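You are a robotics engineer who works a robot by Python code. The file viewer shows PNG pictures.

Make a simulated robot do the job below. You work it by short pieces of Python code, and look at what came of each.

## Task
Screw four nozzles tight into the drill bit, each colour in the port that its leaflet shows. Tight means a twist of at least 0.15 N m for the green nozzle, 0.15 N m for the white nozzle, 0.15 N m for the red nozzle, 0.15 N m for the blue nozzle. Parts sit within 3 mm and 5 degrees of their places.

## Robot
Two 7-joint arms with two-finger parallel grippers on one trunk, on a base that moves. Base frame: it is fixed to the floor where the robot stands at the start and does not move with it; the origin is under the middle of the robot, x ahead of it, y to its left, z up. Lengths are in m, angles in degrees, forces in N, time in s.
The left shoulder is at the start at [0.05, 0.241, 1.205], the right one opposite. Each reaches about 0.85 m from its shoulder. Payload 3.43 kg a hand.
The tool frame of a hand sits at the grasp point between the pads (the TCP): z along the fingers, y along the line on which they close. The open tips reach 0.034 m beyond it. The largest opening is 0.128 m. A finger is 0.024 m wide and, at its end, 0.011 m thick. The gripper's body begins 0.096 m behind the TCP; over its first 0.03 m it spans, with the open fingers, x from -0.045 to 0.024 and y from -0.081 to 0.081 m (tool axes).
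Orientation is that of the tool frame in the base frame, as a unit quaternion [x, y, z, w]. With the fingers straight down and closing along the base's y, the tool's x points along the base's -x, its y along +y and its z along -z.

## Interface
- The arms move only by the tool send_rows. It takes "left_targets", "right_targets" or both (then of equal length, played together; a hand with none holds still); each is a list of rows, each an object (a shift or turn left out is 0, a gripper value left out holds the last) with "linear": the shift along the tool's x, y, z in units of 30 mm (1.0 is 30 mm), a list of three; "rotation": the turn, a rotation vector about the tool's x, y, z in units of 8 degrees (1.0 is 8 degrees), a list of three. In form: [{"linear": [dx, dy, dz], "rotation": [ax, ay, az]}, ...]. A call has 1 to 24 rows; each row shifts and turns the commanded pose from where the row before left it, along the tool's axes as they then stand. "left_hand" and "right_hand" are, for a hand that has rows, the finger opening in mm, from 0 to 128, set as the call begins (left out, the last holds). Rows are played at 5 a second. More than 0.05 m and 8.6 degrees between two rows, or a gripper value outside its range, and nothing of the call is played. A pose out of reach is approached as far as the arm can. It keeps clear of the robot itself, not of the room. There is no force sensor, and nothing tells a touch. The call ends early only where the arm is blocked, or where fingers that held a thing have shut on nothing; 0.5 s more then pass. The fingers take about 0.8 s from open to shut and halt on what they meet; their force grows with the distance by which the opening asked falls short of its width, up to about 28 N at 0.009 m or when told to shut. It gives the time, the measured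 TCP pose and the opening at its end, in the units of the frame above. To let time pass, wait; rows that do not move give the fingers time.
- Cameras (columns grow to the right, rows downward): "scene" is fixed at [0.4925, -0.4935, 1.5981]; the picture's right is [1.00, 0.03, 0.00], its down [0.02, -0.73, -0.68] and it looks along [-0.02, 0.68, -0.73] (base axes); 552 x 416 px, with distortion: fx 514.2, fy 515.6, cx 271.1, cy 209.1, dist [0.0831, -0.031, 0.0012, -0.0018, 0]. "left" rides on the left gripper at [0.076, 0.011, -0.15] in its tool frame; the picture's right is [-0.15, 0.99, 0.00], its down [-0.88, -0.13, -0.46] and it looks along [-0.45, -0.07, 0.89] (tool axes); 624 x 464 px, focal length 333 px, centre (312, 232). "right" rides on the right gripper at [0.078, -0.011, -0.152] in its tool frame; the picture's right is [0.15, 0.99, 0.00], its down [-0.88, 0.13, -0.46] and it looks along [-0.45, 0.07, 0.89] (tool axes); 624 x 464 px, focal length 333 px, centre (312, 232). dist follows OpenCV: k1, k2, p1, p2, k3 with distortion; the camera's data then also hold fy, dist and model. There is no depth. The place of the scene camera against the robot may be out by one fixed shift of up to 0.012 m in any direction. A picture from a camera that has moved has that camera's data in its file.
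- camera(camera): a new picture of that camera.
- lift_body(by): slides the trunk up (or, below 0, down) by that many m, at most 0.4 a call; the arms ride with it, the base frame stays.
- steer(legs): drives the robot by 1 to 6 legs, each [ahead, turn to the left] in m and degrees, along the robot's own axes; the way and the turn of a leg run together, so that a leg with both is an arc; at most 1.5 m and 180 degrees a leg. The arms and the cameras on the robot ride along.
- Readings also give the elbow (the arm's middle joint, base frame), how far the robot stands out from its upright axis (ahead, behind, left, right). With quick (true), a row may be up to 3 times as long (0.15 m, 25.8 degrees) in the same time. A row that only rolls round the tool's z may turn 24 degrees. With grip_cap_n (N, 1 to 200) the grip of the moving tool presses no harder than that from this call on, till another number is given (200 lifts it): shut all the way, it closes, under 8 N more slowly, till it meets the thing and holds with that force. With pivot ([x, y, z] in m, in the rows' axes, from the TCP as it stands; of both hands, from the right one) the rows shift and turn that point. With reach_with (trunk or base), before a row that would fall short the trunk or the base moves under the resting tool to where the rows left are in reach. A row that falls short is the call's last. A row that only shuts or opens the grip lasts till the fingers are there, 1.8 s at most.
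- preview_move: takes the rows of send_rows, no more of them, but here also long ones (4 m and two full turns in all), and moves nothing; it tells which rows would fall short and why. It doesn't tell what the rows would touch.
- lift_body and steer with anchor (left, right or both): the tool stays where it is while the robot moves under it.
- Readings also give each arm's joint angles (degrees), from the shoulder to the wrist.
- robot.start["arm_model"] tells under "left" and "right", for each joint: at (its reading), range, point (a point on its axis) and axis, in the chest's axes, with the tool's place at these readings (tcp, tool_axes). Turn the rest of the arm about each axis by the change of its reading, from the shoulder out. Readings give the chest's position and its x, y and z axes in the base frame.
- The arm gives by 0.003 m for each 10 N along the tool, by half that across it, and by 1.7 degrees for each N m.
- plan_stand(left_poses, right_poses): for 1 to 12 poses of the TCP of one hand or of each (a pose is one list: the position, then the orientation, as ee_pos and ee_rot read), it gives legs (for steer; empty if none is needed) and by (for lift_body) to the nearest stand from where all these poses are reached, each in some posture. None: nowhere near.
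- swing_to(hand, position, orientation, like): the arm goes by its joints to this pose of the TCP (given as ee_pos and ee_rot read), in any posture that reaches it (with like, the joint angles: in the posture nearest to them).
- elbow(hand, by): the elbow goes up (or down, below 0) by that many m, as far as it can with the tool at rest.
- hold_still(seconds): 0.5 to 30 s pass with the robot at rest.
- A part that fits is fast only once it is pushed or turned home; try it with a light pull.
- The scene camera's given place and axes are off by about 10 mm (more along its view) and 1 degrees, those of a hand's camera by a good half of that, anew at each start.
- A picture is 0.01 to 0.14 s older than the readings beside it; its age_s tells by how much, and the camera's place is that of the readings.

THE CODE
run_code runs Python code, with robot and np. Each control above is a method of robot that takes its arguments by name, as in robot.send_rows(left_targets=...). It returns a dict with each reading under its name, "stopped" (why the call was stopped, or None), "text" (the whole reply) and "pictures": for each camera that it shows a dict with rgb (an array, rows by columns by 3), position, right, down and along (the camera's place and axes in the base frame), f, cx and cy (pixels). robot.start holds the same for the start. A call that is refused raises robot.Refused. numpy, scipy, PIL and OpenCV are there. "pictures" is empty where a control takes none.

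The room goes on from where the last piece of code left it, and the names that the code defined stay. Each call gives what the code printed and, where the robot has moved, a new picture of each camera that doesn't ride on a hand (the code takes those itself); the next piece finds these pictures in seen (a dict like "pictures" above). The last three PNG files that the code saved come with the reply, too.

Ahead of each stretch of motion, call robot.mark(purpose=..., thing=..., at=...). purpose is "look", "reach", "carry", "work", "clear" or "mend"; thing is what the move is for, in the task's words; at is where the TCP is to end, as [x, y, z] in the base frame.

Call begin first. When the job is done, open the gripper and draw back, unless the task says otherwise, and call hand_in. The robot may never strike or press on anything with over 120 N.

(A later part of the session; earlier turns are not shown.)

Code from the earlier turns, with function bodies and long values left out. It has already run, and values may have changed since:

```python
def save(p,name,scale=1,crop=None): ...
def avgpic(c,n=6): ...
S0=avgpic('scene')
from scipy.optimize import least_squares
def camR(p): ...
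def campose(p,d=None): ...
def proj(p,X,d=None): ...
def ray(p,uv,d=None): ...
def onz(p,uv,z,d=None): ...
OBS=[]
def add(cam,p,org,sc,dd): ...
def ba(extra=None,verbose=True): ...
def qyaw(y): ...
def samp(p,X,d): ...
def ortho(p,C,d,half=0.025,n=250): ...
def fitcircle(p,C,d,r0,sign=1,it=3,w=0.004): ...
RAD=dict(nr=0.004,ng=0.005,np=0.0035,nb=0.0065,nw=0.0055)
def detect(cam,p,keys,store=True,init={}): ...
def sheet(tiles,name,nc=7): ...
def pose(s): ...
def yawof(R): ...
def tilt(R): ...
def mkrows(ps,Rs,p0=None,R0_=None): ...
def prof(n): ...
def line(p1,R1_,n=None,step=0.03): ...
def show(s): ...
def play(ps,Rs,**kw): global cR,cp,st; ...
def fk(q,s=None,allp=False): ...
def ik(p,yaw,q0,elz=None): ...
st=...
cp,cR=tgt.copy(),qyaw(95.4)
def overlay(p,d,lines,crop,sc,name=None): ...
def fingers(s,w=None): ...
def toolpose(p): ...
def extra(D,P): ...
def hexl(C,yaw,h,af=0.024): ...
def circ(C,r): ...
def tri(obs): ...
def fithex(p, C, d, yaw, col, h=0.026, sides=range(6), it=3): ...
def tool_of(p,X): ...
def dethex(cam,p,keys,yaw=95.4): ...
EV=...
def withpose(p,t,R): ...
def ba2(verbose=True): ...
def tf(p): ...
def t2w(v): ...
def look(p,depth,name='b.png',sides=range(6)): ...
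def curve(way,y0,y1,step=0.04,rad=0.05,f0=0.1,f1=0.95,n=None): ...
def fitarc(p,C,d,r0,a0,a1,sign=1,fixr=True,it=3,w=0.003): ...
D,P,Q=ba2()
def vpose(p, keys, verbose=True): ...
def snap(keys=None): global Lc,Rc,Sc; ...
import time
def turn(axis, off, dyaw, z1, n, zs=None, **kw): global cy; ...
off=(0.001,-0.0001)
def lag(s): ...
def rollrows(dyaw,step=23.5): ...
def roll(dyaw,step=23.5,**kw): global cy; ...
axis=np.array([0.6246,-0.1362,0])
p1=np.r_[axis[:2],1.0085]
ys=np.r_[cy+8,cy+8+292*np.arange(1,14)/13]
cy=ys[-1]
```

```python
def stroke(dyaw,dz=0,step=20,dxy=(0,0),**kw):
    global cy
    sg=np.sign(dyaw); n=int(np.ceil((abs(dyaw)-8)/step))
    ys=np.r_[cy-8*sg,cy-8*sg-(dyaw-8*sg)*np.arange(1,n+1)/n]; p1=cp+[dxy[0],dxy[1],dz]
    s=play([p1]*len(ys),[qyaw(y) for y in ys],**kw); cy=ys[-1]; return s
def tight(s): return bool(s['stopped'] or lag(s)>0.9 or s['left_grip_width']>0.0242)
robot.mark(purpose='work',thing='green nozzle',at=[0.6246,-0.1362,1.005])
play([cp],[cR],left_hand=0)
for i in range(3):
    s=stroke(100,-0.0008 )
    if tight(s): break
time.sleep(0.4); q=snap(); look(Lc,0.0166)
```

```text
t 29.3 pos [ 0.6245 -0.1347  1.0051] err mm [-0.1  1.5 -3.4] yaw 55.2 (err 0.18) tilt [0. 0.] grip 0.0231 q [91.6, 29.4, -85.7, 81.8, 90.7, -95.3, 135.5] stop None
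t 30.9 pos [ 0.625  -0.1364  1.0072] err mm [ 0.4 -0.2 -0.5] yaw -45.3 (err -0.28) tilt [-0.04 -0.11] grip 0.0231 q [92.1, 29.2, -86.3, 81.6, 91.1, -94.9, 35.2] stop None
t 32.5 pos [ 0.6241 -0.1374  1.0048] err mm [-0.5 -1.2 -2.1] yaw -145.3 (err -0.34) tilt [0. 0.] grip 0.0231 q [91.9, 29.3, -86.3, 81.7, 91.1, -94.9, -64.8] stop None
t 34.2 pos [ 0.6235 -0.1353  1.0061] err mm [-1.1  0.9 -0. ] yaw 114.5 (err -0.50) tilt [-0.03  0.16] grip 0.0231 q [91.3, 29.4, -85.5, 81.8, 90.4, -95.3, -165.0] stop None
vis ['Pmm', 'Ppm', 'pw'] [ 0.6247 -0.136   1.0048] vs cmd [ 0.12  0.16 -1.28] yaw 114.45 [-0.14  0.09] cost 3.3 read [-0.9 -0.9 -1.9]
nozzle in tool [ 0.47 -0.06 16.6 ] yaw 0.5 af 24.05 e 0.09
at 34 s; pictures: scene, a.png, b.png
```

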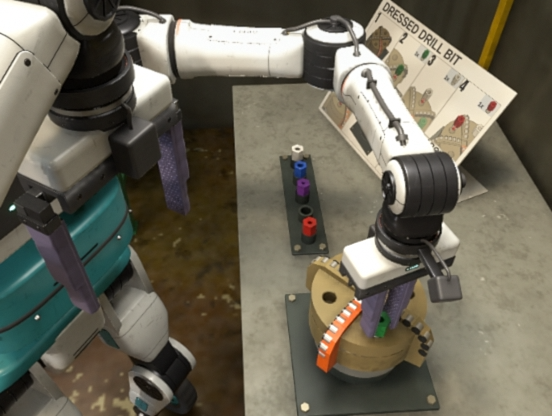

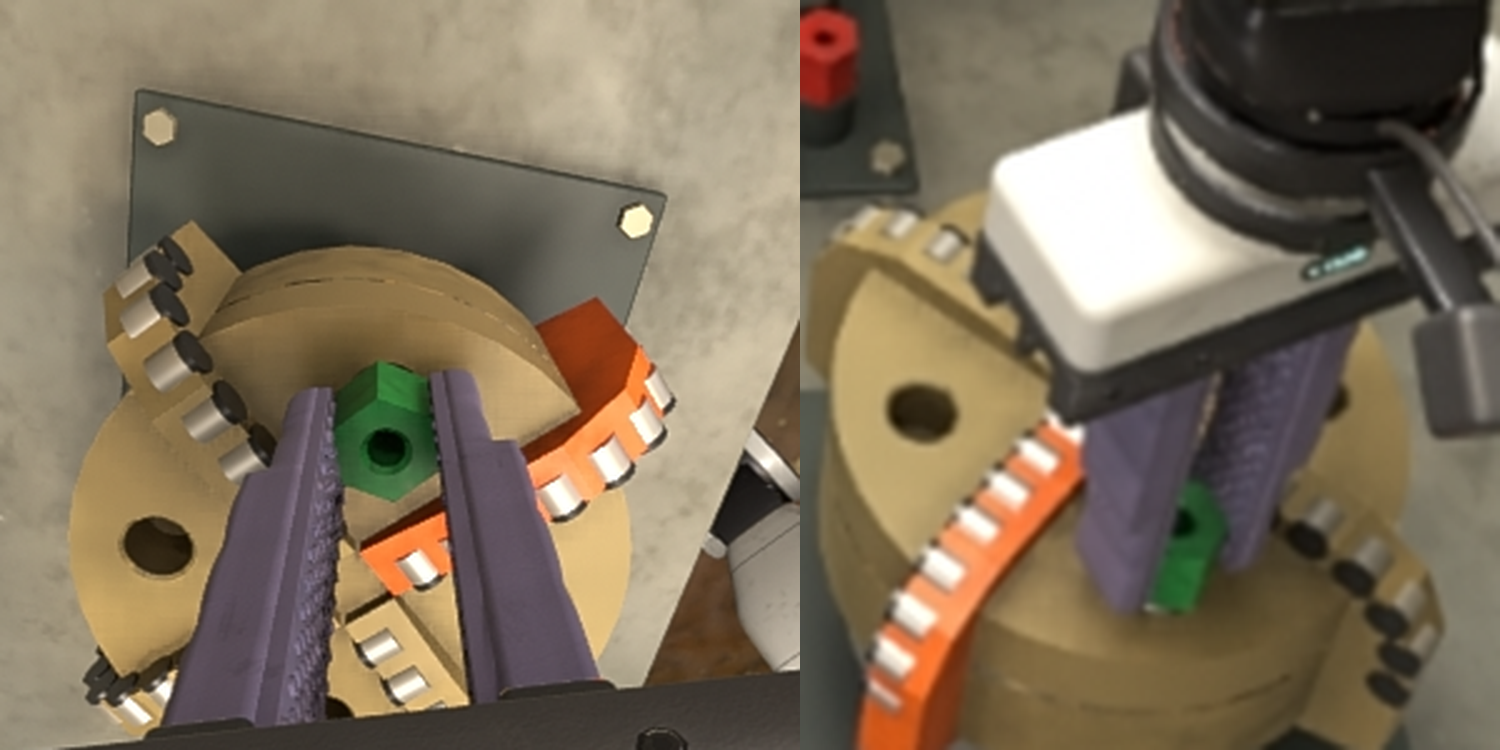

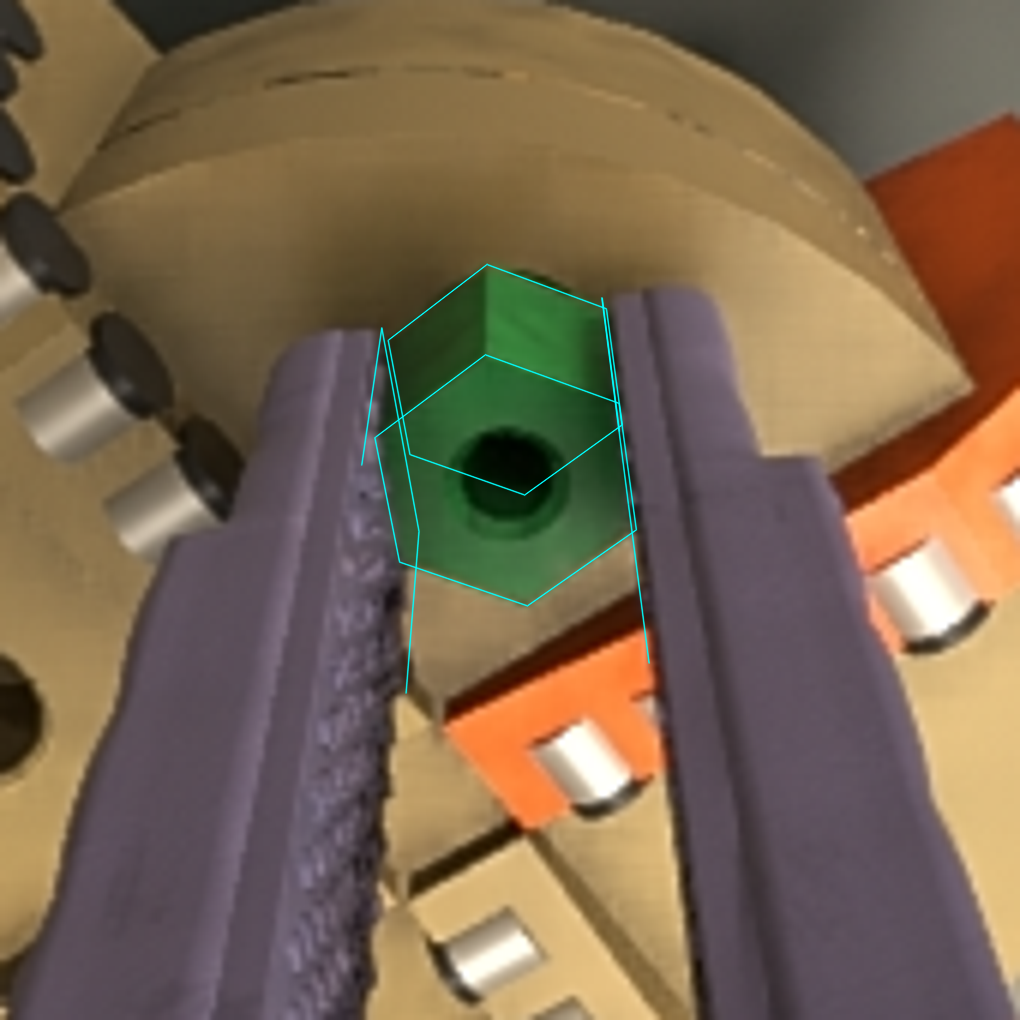

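```python
def regrip(dz,back=300,dxy=(0,0),w=37):
    global w0
    play([cp],[cR],left_hand=w); s=stroke(-back,dz,23.5,dxy)
    if s['stopped']: raise RuntimeError('stopped')
    s=play([cp],[cR],left_hand=0); w0=s['left_grip_width']
def tight(s): return bool(s['stopped'] or lag(s)>0.9 or s['left_grip_width']>w0+0.0006)
robot.mark(purpose='work',thing='green nozzle',at=[0.6246,-0.1362,1.005])
regrip(0.0022)
q=snap()
for i in range(3):
    s=stroke(100,-0.00056)
    if tight(s): break
time.sleep(0.4); q=snap(); look(Lc,0.0188)
```

```text
t 34.9 pos [ 0.6246 -0.1373  1.0032] err mm [ 0.  -1.1 -2.9] yaw 114.9 (err -0.09) tilt [-0.03  0.16] grip 0.0373 q [91.2, 29.2, -85.5, 81.6, 90.3, -95.2, -164.8] stop None
t 38.2 pos [ 0.6253 -0.1376  1.0082] err mm [ 0.7 -1.4 -0.1] yaw 55.0 (err 0.03) tilt [-0.05  0.1 ] grip 0.0373 q [91.3, 29.2, -85.5, 81.6, 90.4, -95.3, 135.4] stop None
t 38.9 pos [ 0.6246 -0.1357  1.0067] err mm [ 0.   0.5 -1.6] yaw 55.0 (err 0.03) tilt [-0.11  0.2 ] grip 0.0237 q [91.3, 29.2, -85.5, 81.6, 90.5, -95.4, 135.3] stop None
vis ['Pmm', 'Ppm', 'pr', 'pw', 'pb'] [ 0.6248 -0.1363  1.0064] vs cmd [ 0.19 -0.09 -1.88] yaw 54.96 [-0.23  0.19] cost 4.1 read [ 1.8 -0.  -2.1]
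t 40.6 pos [ 0.6249 -0.1359  1.0052] err mm [ 0.3  0.3 -2.5] yaw -45.3 (err -0.28) tilt [0.15 0.06] grip 0.0233 q [90.5, 29.2, -85.0, 81.9, 89.6, -95.3, 35.2] stop None
t 42.2 pos [ 0.6236 -0.136   1.007 ] err mm [-1.   0.2 -0.2] yaw -145.6 (err -0.56) tilt [ 0.03 -0.11] grip 0.0233 q [90.0, 29.4, -84.5, 82.0, 89.3, -95.4, -65.0] stop None
t 43.8 pos [ 0.6249 -0.1358  1.0051] err mm [ 0.3  0.4 -1.5] yaw 114.5 (err -0.50) tilt [-0.1   0.06] grip 0.0233 q [89.5, 29.3, -83.9, 81.9, 88.9, -95.9, -165.1] stop None
vis ['Pmm', 'Ppm', 'pw'] [ 0.6248 -0.1361  1.0044] vs cmd [ 0.2   0.11 -2.18] yaw 114.33 [-0.23  0.03] cost 1.8 read [-0.5 -0.3 -2.2]
nozzle in tool [-0.24 -0.07 18.8 ] yaw 0.3 af 24.17 e 0.13
at 44 s; pictures: scene, a.png, b.png
```

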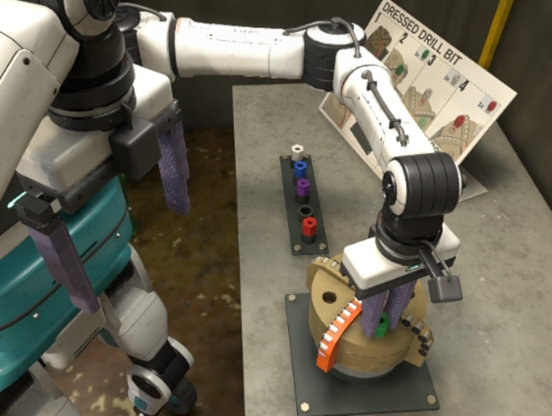

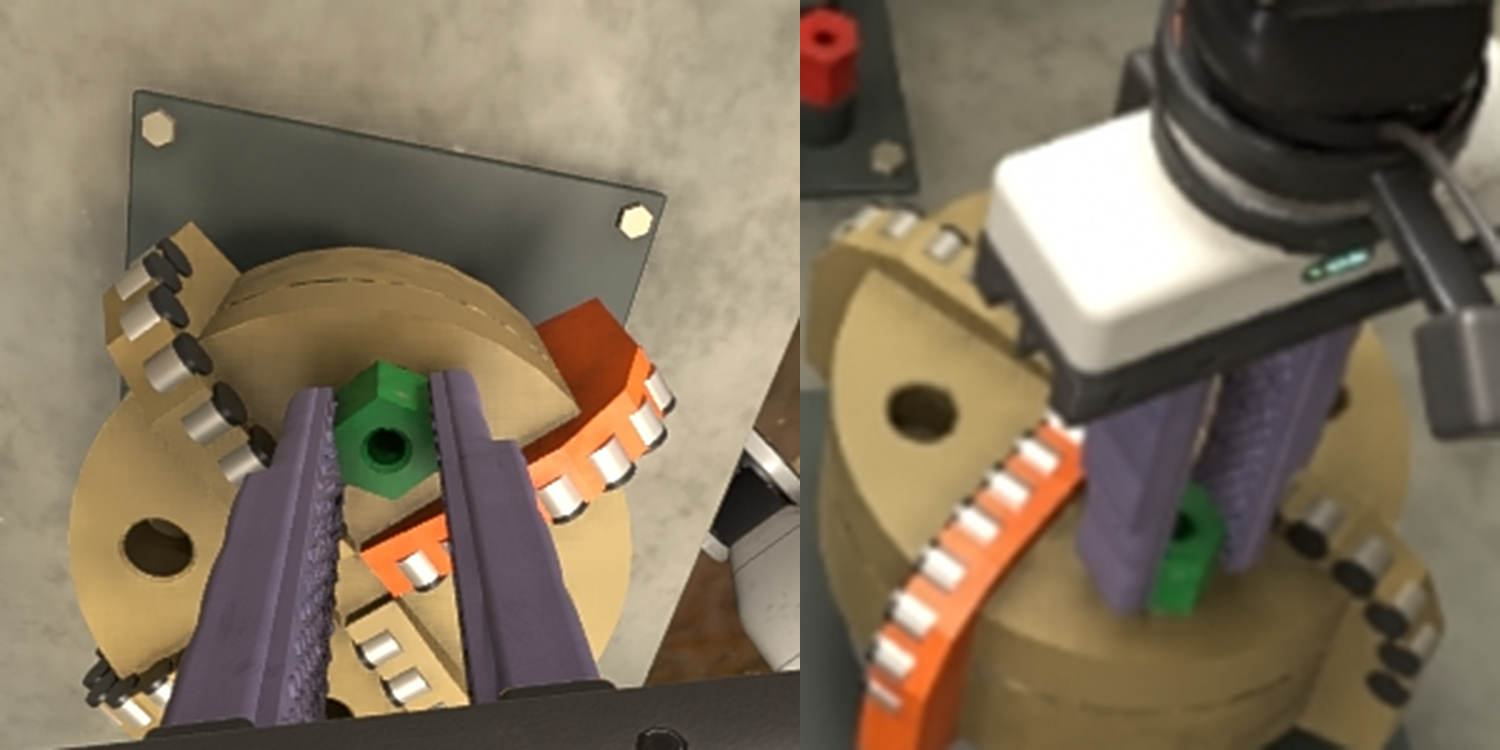

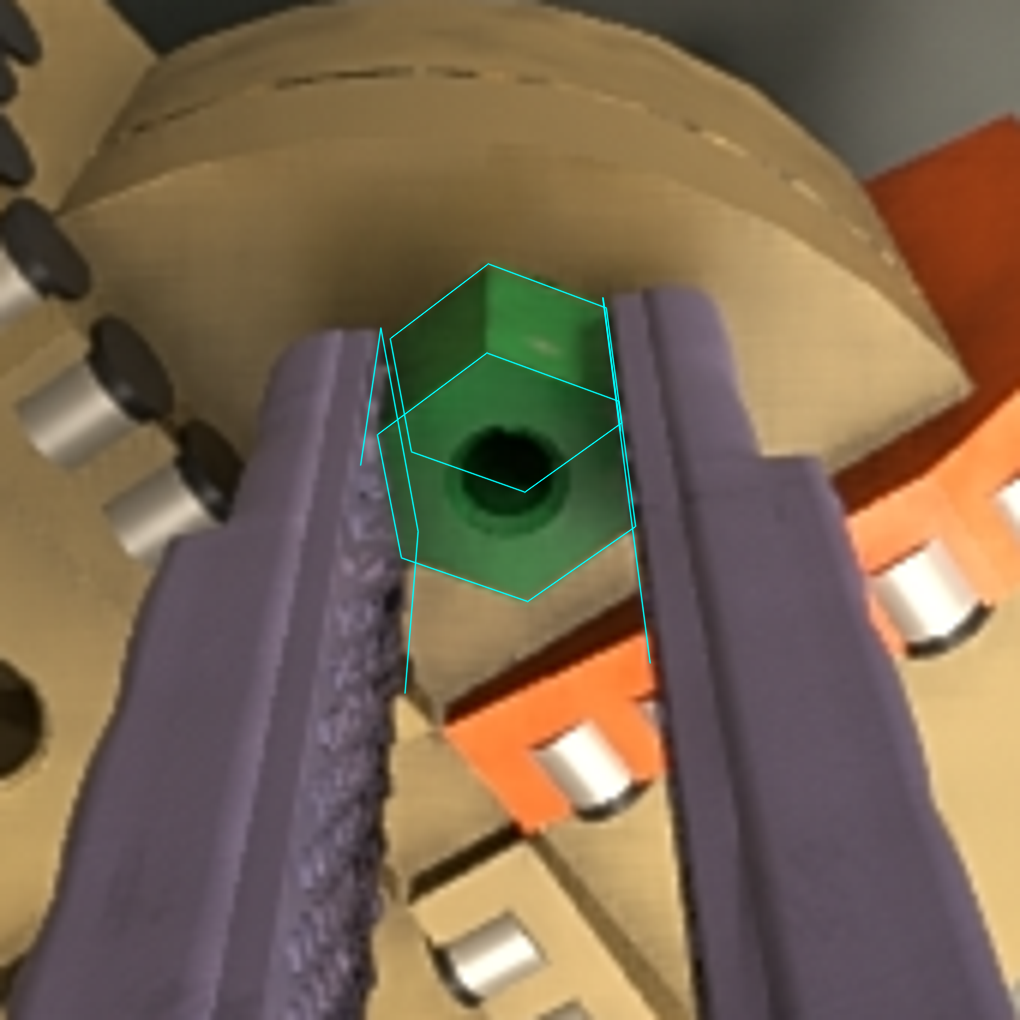

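```python
robot.mark(purpose='work',thing='green nozzle',at=[0.6246,-0.1362,1.0045])
def tight(s): return bool(s['stopped'] or lag(s)>0.7 or s['left_grip_width']>0.0242)
regrip(0.0018)
q=snap()
for i in range(3):
    s=stroke(100,-0.0006)
    if tight(s): break
time.sleep(0.4); q=snap(); look(Lc,0.020)
```

```text
t 44.6 pos [ 0.6268 -0.135   1.0049] err mm [ 2.2  1.2 -1.7] yaw 114.9 (err -0.09) tilt [0.06 0.1 ] grip 0.0375 q [89.6, 29.3, -83.8, 81.7, 88.9, -95.9, -164.9] stop None
t 47.8 pos [ 0.6253 -0.1365  1.0072] err mm [ 0.7 -0.3 -1.2] yaw 55.0 (err 0.03) tilt [-0.11  0.2 ] grip 0.0374 q [89.8, 29.1, -83.7, 81.5, 88.9, -96.2, 135.3] stop None
t 48.6 pos [ 0.6251 -0.1359  1.006 ] err mm [ 0.5  0.3 -2.4] yaw 55.0 (err 0.03) tilt [-0.11  0.2 ] grip 0.0234 q [89.9, 29.1, -84.4, 81.5, 89.3, -95.8, 135.3] stop None
vis ['Pmm', 'Ppm', 'pr', 'pw', 'pb'] [ 0.6247 -0.1365  1.0063] vs cmd [ 0.11 -0.26 -2.08] yaw 54.98 [-0.27  0.32] cost 2.8 read [ 1.3  0.4 -2. ]
t 50.4 pos [ 0.6258 -0.1365  1.0051] err mm [ 1.2 -0.3 -2.7] yaw -45.0 (err -0.03) tilt [0.04 0.11] grip 0.0235 q [89.6, 29.1, -83.7, 81.8, 88.7, -96.1, 35.5] stop None
t 52.0 pos [ 0.6243 -0.1366  1.0046] err mm [-0.3 -0.4 -2.6] yaw -145.3 (err -0.34) tilt [0.11 0.03] grip 0.0235 q [90.2, 29.3, -84.8, 82.1, 89.3, -95.2, -64.6] stop None
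t 53.8 pos [ 0.6254 -0.1375  1.0045] err mm [ 0.8 -1.3 -2.1] yaw 114.8 (err -0.19) tilt [-0.16 -0.03] grip 0.0235 q [89.8, 29.4, -84.4, 81.9, 89.2, -95.4, -164.8] stop None
vis ['Pmm', 'Ppm', 'pw'] [ 0.6249 -0.1363  1.0044] vs cmd [ 0.26 -0.07 -2.24] yaw 114.67 [-0.21 -0.04] cost 3.1 read [ 0.9 -0.2 -2.6]
nozzle in tool [-0.23 -0.03 20.  ] yaw -0.1 af 24.11 e 0.11
at 54 s; pictures: scene, a.png, b.png
```

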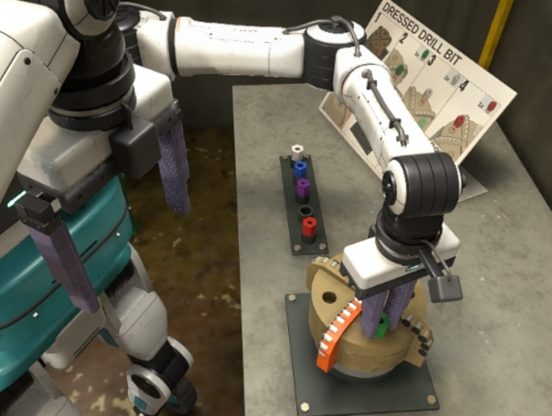

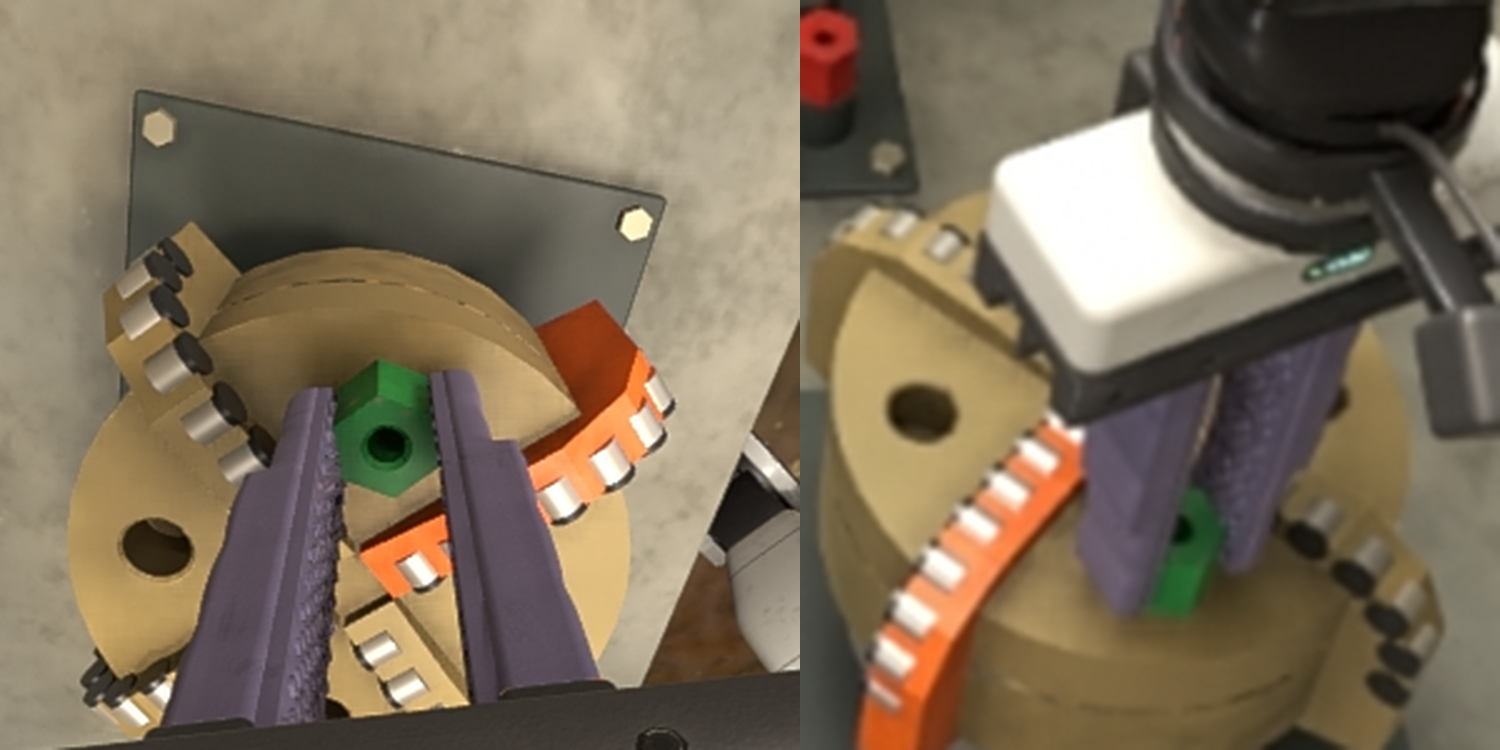

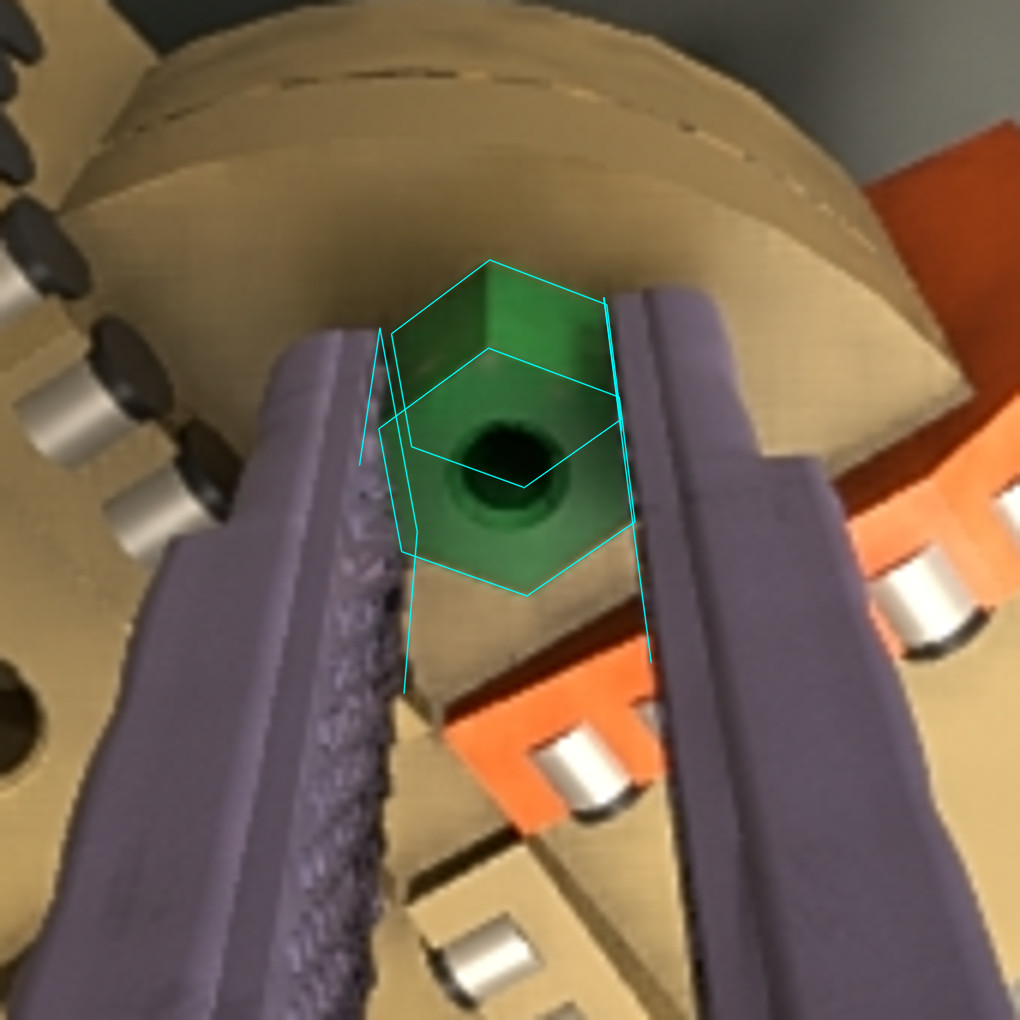

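```python
robot.mark(purpose='work',thing='green nozzle',at=[0.6246,-0.1362,1.0045])
regrip(0.0016)
tot=1230
s=stroke(30,-0.0012,11); tot+=30
while not tight(s) and tot<1530:
    s=roll(30,15); tot+=30
print('total',tot)
time.sleep(0.4); q=snap(); look(Lc,0.0216)
```

```text
t 54.5 pos [ 0.6248 -0.1362  1.0047] err mm [ 0.2  0.  -1.9] yaw 115.1 (err 0.07) tilt [ 0. -0.] grip 0.0373 q [89.8, 29.2, -84.3, 81.6, 89.1, -95.4, -164.8] stop None
t 57.7 pos [ 0.6254 -0.136   1.0062] err mm [ 0.8  0.2 -2. ] yaw 55.0 (err 0.03) tilt [-0.11  0.2 ] grip 0.0373 q [90.1, 29.2, -84.5, 81.5, 89.4, -95.7, 135.3] stop None
t 58.5 pos [ 0.625  -0.136   1.0075] err mm [ 0.4  0.2 -0.7] yaw 55.0 (err 0.03) tilt [-0.11  0.2 ] grip 0.0236 q [90.1, 29.2, -84.5, 81.7, 89.4, -95.7, 135.4] stop None
t 59.5 pos [ 0.6251 -0.1361  1.0073] err mm [0.5 0.1 0.3] yaw 24.7 (err -0.29) tilt [-0.05  0.22] grip 0.0236 q [90.5, 29.2, -84.9, 81.6, 89.7, -95.5, 104.9] stop None
t 60.5 pos [ 0.6251 -0.1363  1.0071] err mm [ 0.5 -0.1  0.1] yaw -5.3 (err -0.27) tilt [0.01 0.23] grip 0.0236 q [89.9, 29.1, -84.0, 81.7, 89.0, -96.1, 75.2] stop None
t 61.2 pos [ 0.6232 -0.1368  1.0055] err mm [-1.4 -0.6 -1.5] yaw -35.2 (err -0.17) tilt [0.18 0.18] grip 0.0236 q [89.6, 29.2, -84.0, 82.0, 88.7, -95.8, 45.4] stop None
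t 61.9 pos [ 0.6231 -0.1369  1.0054] err mm [-1.5 -0.7 -1.6] yaw -65.2 (err -0.25) tilt [ 0.25 -0.03] grip 0.0236 q [90.3, 29.3, -84.9, 82.0, 89.4, -95.3, 15.5] stop None
t 62.7 pos [ 0.623  -0.1369  1.0052] err mm [-1.6 -0.7 -1.8] yaw -95.4 (err -0.35) tilt [ 0.16 -0.01] grip 0.0236 q [90.0, 29.3, -84.6, 82.0, 89.2, -95.2, -14.7] stop None
t 63.4 pos [ 0.6228 -0.1368  1.005 ] err mm [-1.8 -0.6 -2. ] yaw -125.2 (err -0.23) tilt [ 0.05 -0.1 ] grip 0.0236 q [89.4, 29.3, -83.7, 82.1, 88.6, -95.7, -44.8] stop None
t 64.1 pos [ 0.6239 -0.1362  1.0053] err mm [-0.7  0.  -1.7] yaw -154.7 (err 0.29) tilt [-0.22 -0.05] grip 0.0236 q [90.0, 29.3, -84.5, 81.8, 89.5, -95.4, -74.4] stop None
t 64.8 pos [ 0.625  -0.1355  1.0051] err mm [ 0.4  0.7 -1.9] yaw 175.4 (err 0.41) tilt [ 0.22 -0.12] grip 0.0272 q [89.8, 29.3, -84.5, 81.9, 88.9, -95.3, -104.2] stop None
total 1470
vis ['Ppm', 'Ppp', 'pr', 'pw'] [ 0.6265 -0.1362  1.0053] vs cmd [ 1.91 -0.05 -1.74] yaw 175.36 [-0.01 -0.05] cost 3.0 read [ 1.3 -0.8 -1.4]
nozzle in tool [-1.69 -0.18 21.6 ] yaw 28.6 af 24.21 e 0.11
at 65 s; pictures: scene, a.png, b.png
```

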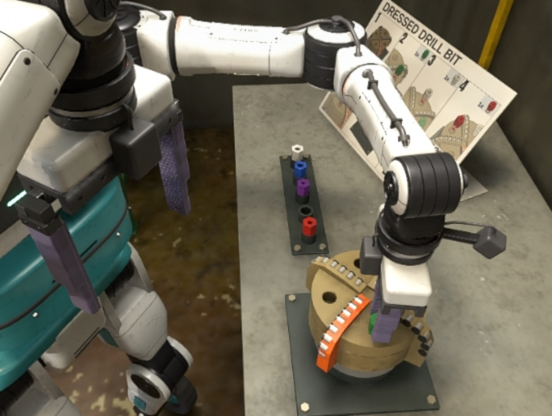

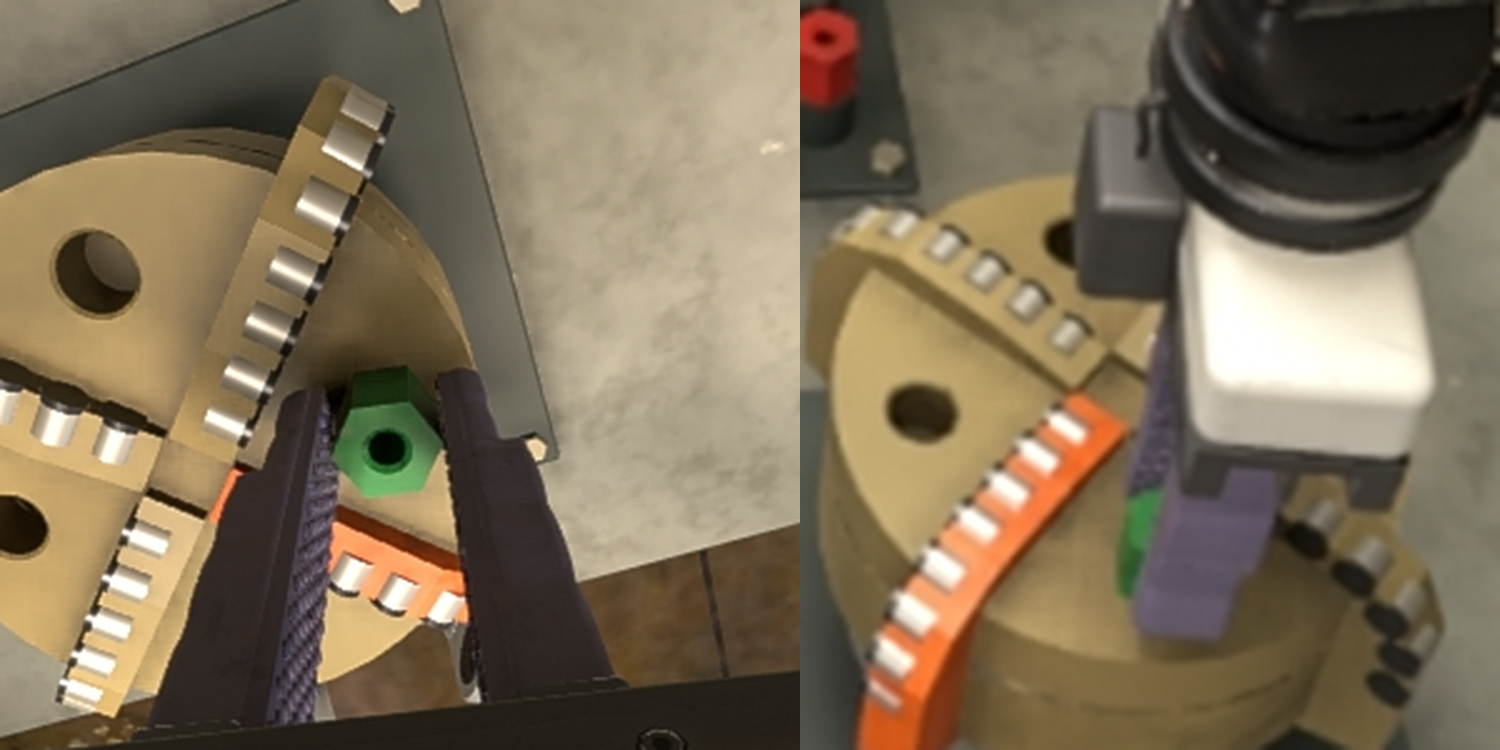

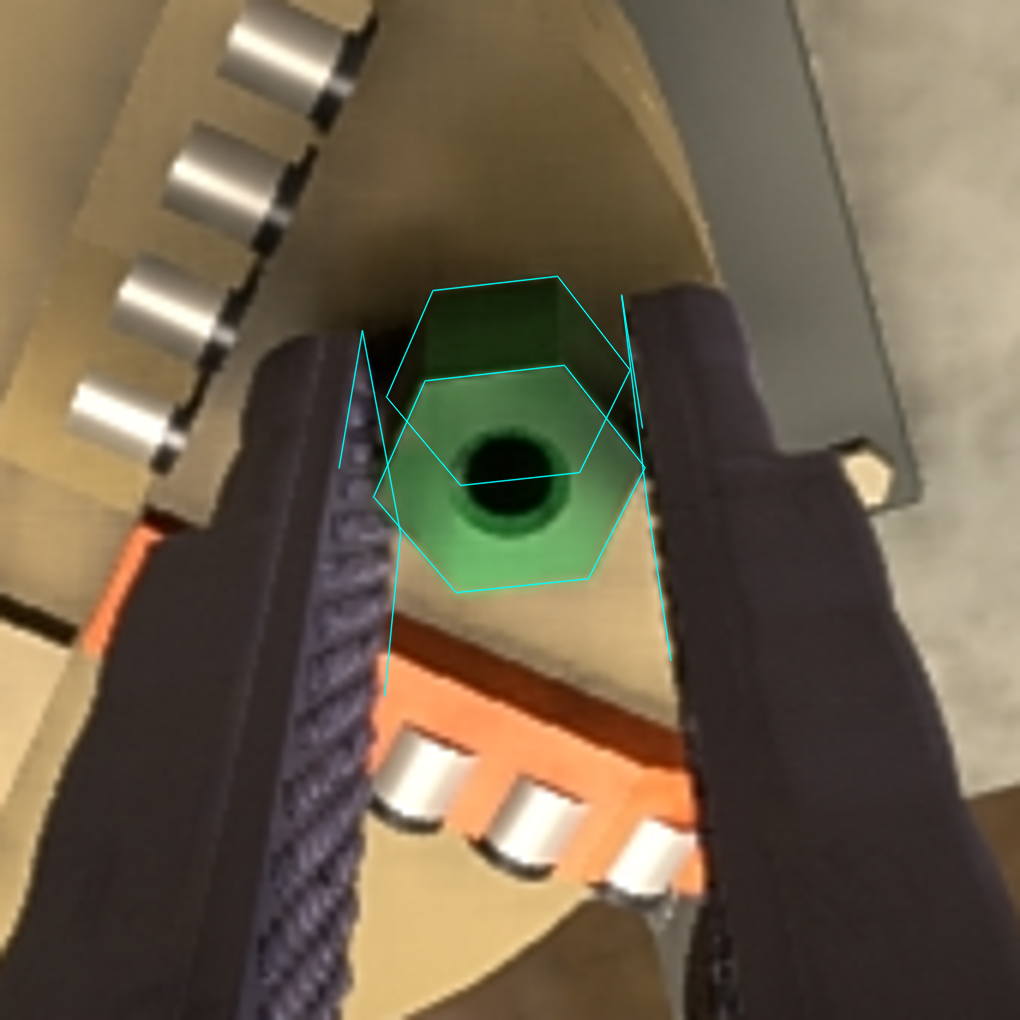

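```python
robot.mark(purpose='clear',thing='green nozzle',at=[0.6246,-0.1362,1.06])
play([cp],[cR],left_hand=38)
q=snap()
cp=cp-[0,0,0.0019]
h=np.r_[P['nw'][:2],0.915]
ps,Rs=curve([np.r_[cp[:2],1.07],[0.57,0.10,1.06],np.r_[h[:2],0.97],h],cy,-24.6,rad=[0.03,0.08,0.04],f0=0.04,f1=1.0)
print(len(ps),np.array(ps)); pv=robot.preview_move(left_targets=mkrows(ps,Rs))['text']; print(pv)
if pv.startswith('every') and len(ps)<=24:
    robot.mark(purpose='reach',thing='white nozzle',at=[float(v) for v in h])
    play(ps,Rs); cy=-24.6
    time.sleep(1.0); L6=avgpic('left',3); save(L6,'b.png',2); st6=st; c6=(cp,cR)
    S6=avgpic('scene',3); save(S6,'c.png',6,(290,230,450,390))
```

```text
t 65.5 pos [ 0.6249 -0.1352  1.0052] err mm [ 0.3  1.  -1.8] yaw 174.7 (err -0.27) tilt [ 0.11 -0.01] grip 0.0381 q [89.8, 29.5, -84.5, 82.2, 88.8, -95.3, -104.7] stop None
vis ['Ppm', 'Ppp', 'pr', 'pw'] [ 0.6261 -0.1348  1.0051] vs cmd [ 1.52  1.44 -1.9 ] yaw 174.72 [ 0.1  -0.02] cost 1.6 read [ 1.   1.2 -1.4]
22 [[ 0.6246 -0.1362  1.0175]
 [ 0.6246 -0.1361  1.0424]
 [ 0.6211 -0.1211  1.067 ]
 [ 0.6142 -0.0911  1.0681]
 [ 0.6072 -0.0608  1.0668]
 [ 0.6002 -0.0306  1.0655]
 [ 0.5932 -0.0004  1.0642]
 [ 0.5862  0.0299  1.0629]
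 [ 0.5795  0.0601  1.0604]
 [ 0.5731  0.0902  1.0562]
 [ 0.5672  0.1201  1.0504]
 [ 0.5616  0.1498  1.043 ]
 [ 0.5565  0.179   1.034 ]
 [ 0.5515  0.2082  1.0245]
 [ 0.5466  0.2373  1.0149]
 [ 0.5416  0.2664  1.0053]
 [ 0.5366  0.2955  0.9958]
 [ 0.5316  0.3247  0.9862]
 [ 0.5268  0.3532  0.975 ]
 [ 0.5234  0.3727  0.9521]
 [ 0.5232  0.374   0.9274]
 [ 0.5232  0.374   0.915 ]]
every row is in reach
t 70.4 pos [0.5236 0.3743 0.9137] err mm [ 0.4  0.3 -1.3] yaw -25.0 (err -0.36) tilt [-0.02 -0.11] grip 0.0381 q [87.5, 121.2, -99.6, 117.5, 85.7, -78.9, -0.4] stop None
at 70 s; pictures: scene, a.png, b.png, c.png
```

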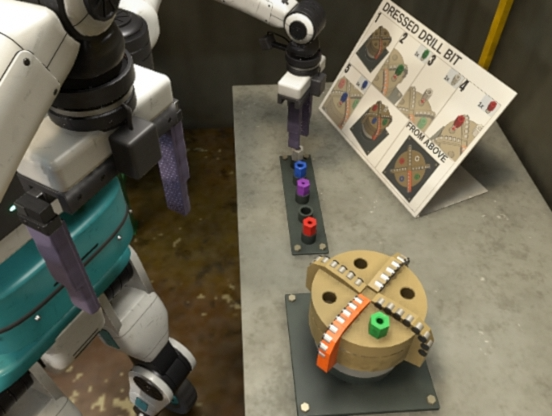

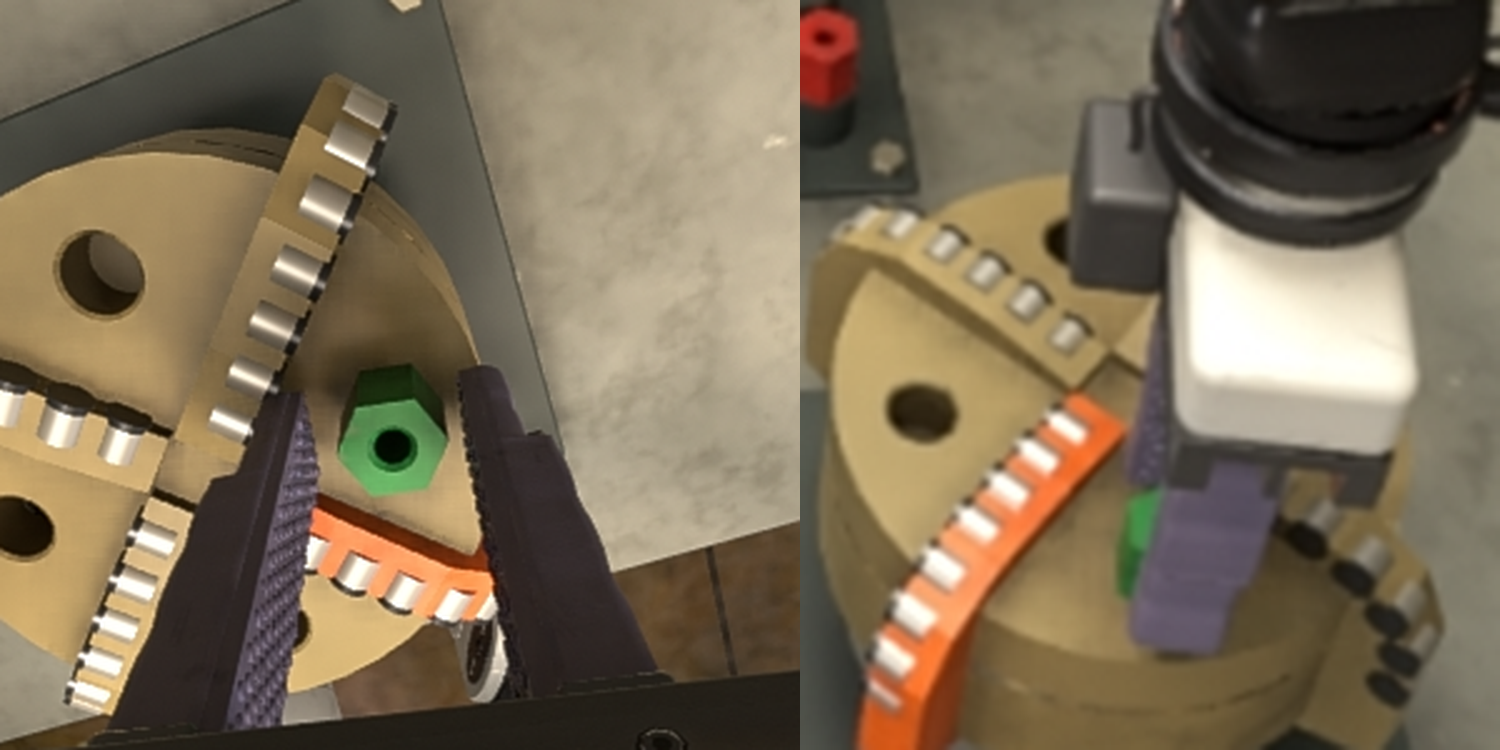

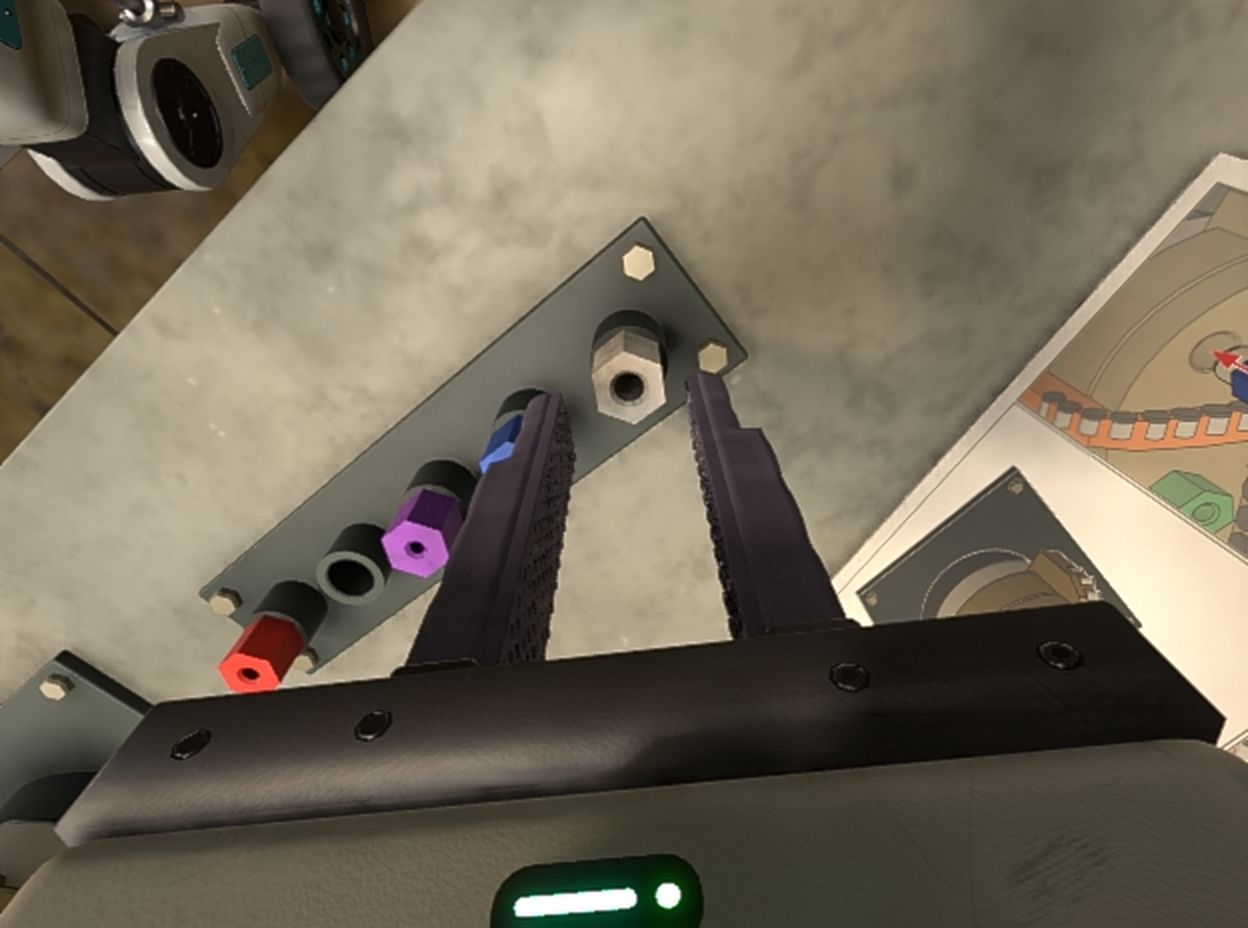

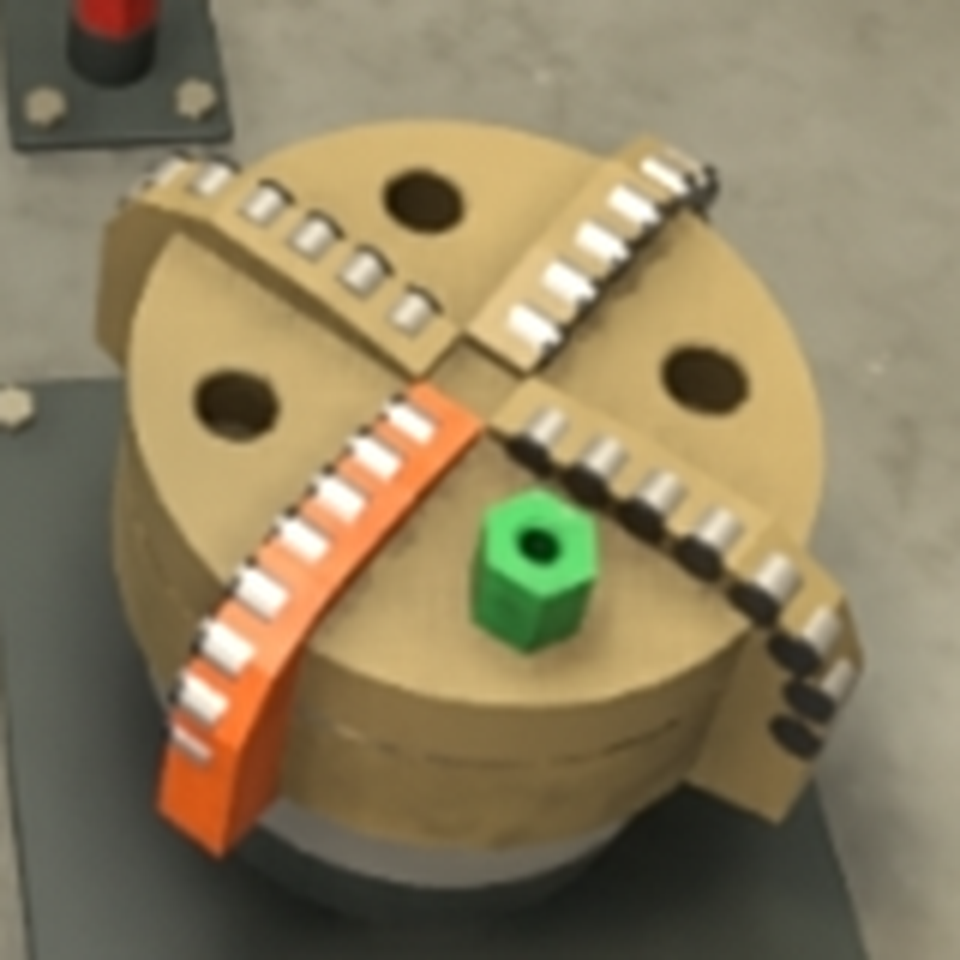

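```python
def height(S,k):
    # height of the nozzle's top above the port, from the scene camera
    C,r,e=fitcircle(S,P['p'+k]+[0,0,0.027],D['scene'],RAD['n'+k],1)
    uv=proj(S,C,D['scene'])[0]; u0=[o[3] for o in OBS if o[1] is S0 and o[2]=='p'+k][0]-proj(S,P['p'+k],D['scene'])[0]
    s=least_squares(lambda h:proj(S,P['p'+k]+[0,0,h[0]*1e-3],D['scene'])[0]+u0-uv,[26]); return s.x[0],s.fun
print('green top above face',height(S6,'g'))
overlay(S6,D['scene'],hexl(P['pg']+[0,0,0.0265],84,0.026),(350,295,410,345),14,'c.png')
T=detect('left',L6,['B','C','A','Pmp']); dethex('left',L6,['nw','np'])
EV.append((L6,[pose(st6),c6])); D,P,Q=ba2()
q6=Q[id(L6)][0]
C,y,af,e=fithex(q6,P['nw'],D['left'],95.4,''); print(C,y,af,e,tool_of(q6,C)*1000)
overlay(q6,D['left'],hexl(C,y,0.026),(270,140,370,240),8,'b.png');
```

```text
green top above face (np.float64(25.71976383243051), array([0.058, 0.017]))
left B uv [319.39 131.69] shift mm [-0.22  0.4 ] r 6.01 e 0.25
left C uv [356.43 179.41] shift mm [-0.75  0.29] r 5.96 e 0.28
left A uv [111.16 302.81] shift mm [0.08 0.86] r 5.99 e 0.32
left Pmp uv [ 26.15 345.45] shift mm [0.3  0.33] r 6.10 e 0.37
cost 37.522003700928515 307 117
scene [-10.2905  13.5501 -12.4673] [ 0.1077  0.3392 -0.1143] +- [1.6941 1.5418 1.5096] [0.0862 0.0947 0.108 ]
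left [ -0.9267  -2.094  -13.7845] [-0.243  -0.1236 -0.1188] +- [0.3883 0.3808 0.5976] [0.0788 0.0731 0.0673]
right [ 1.3593 -1.9778 -4.8926] [ 0.0059  0.3082 -0.1626] +- [1.4406 1.73   1.2005] [0.1669 0.1398 0.1001]
A [0.5228 0.1283 0.8091] [0.3023 0.3004 0.6866]
B [0.4961 0.3965 0.8092] [0.3981 0.3778 0.7208]
C [0.5456 0.4015 0.8092] [0.4301 0.3803 0.7237]
D [0.5721 0.1333 0.8092] [0.3027 0.2983 0.7166]
Pmm [ 0.5308 -0.1855  0.8128] [0.5217 0.5049 0.7623]
Pmp [0.5114 0.0095 0.8129] [0.3868 0.3841 0.7341]
Ppm [ 0.7257 -0.1665  0.8128] [0.616  0.5645 0.7778]
Ppp [0.7064 0.0291 0.8128] [0.5562 0.4936 0.7769]
nb [0.5287 0.3192 0.8531] [0.3884 0.4821 0.6597]
ng [0.5396 0.2101 0.8531] [0.2891 0.316  0.6572]
np [0.5341 0.2647 0.8532] [0.2888 0.3161 0.6179]
nr [0.5449 0.1555 0.8531] [0.2889 0.2924 0.6575]
nw [0.5234 0.3742 0.8531] [0.3835 0.3632 0.6599]
pb [ 0.5612 -0.0842  0.9559] [0.3908 0.4009 0.6523]
pg [ 0.6245 -0.1365  0.9559] [0.4394 0.4252 0.673 ]
pr [ 0.6132 -0.0205  0.9559] [0.3796 0.3849 0.6658]
pw [ 0.6768 -0.0727  0.9559] [0.4998 0.5159 0.6791]
pose [0.4534 0.3691 1.1862] 0.0 [0.01 0.  ] pic [ 0.1 -0.4 -0.6] [array([-0.1,  0.3,  0. ])]
pose [0.6614 0.0921 1.1861] -27.97 [-0.03  0.02] pic [-0.1 -0.7  0.1] [array([-0. ,  0.2, -0.7])]
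pose [0.5449 0.2086 0.9494] 95.32 [0. 0.] pic [ 0.1 -1.1 -0.7] [array([0.3, 0.1, 0.4]), array([-0.8,  0.9,  0.6])]
pose [0.5405 0.2074 0.87  ] 95.19 [-0.19  0.21] pic [0.6 0.4 0.9] [array([-0.7,  1. , -0.3]), array([-0.8,  1.5,  1.4])]
pose [ 0.6245 -0.1344  1.0403] 85.14 [-0.13 -0.17] pic [-0.1 -0.7 -0.9] [array([ 0.8, -0.3,  0.7]), array([-0.6, -0.8, -0.3])]
pose [0.5235 0.3741 0.9137] -24.91 [ 0.01 -0.05] pic [-0.   0.1 -0.4] [array([ 0.1,  0.2, -0. ]), array([-0.3, -0.1,  1.3])]
[0.5234 0.3742 0.8531] 95.4023509625059 0.02440539966163353 0.06943052332498804 [ 0.19    0.1161 60.591 ]
at 70 s; pictures: c.png, b.png
```

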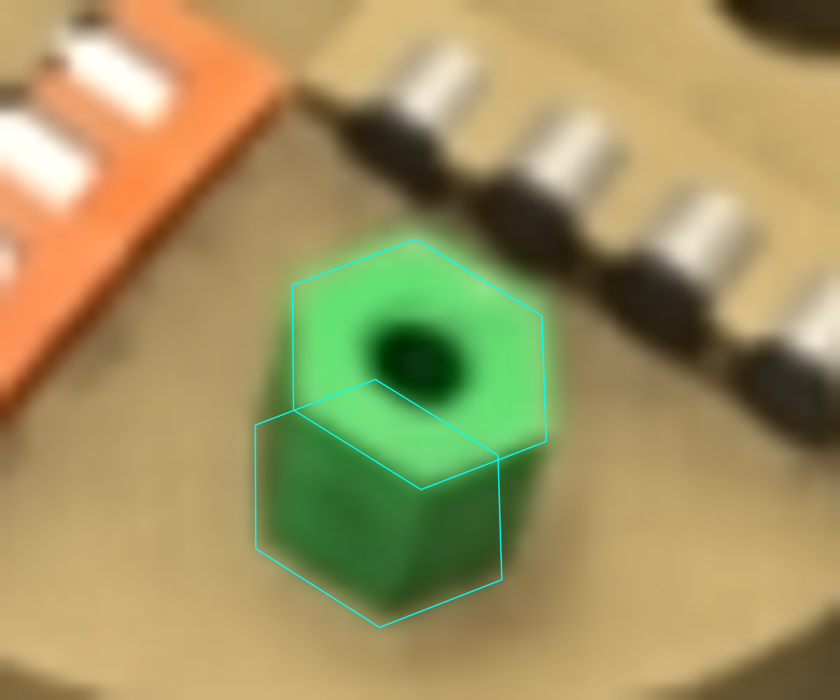

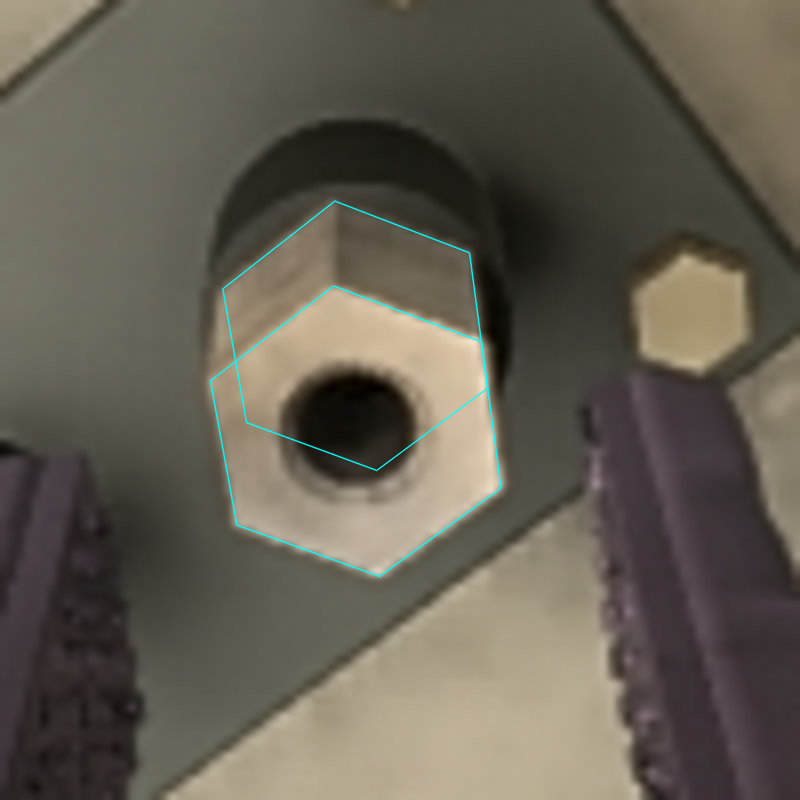

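```python
g=np.r_[P['nw'][:2],0.872]
robot.mark(purpose='reach',thing='white nozzle',at=[float(v) for v in g])
play(*line(g,qyaw(-24.6),step=0.014)); play([cp],[cR],left_hand=0)
time.sleep(0.4); Lc=avgpic('left',3); q=vpose(Lc,['B','C','A']); dep=toolpose(q)[0][2]-P['nw'][2]; nt,_=look(Lc,dep)
```

```text
t 71.9 pos [0.5256 0.3738 0.8714] err mm [ 2.2 -0.4 -0.6] yaw -25.0 (err -0.36) tilt [-0.02 -0.11] grip 0.0381 q [87.3, 118.7, -107.5, 114.9, 82.7, -71.4, 0.2] stop None
t 72.6 pos [0.5254 0.3735 0.8714] err mm [ 2.  -0.7 -0.6] yaw -25.0 (err -0.36) tilt [-0.02 -0.11] grip 0.0235 q [87.3, 118.7, -107.5, 114.9, 82.7, -71.4, 0.2] stop None
vis ['B', 'A'] [0.5253 0.3748 0.8713] vs cmd [ 1.94  0.67 -0.68] yaw -24.90 [ 0.08 -0.16] cost 1.4 read [ 2.8  0.1 -1.2]
nozzle in tool [ 1.38  0.02 18.19] yaw 0.6 af 24.42 e 0.23
at 73 s; pictures: scene, b.png
```

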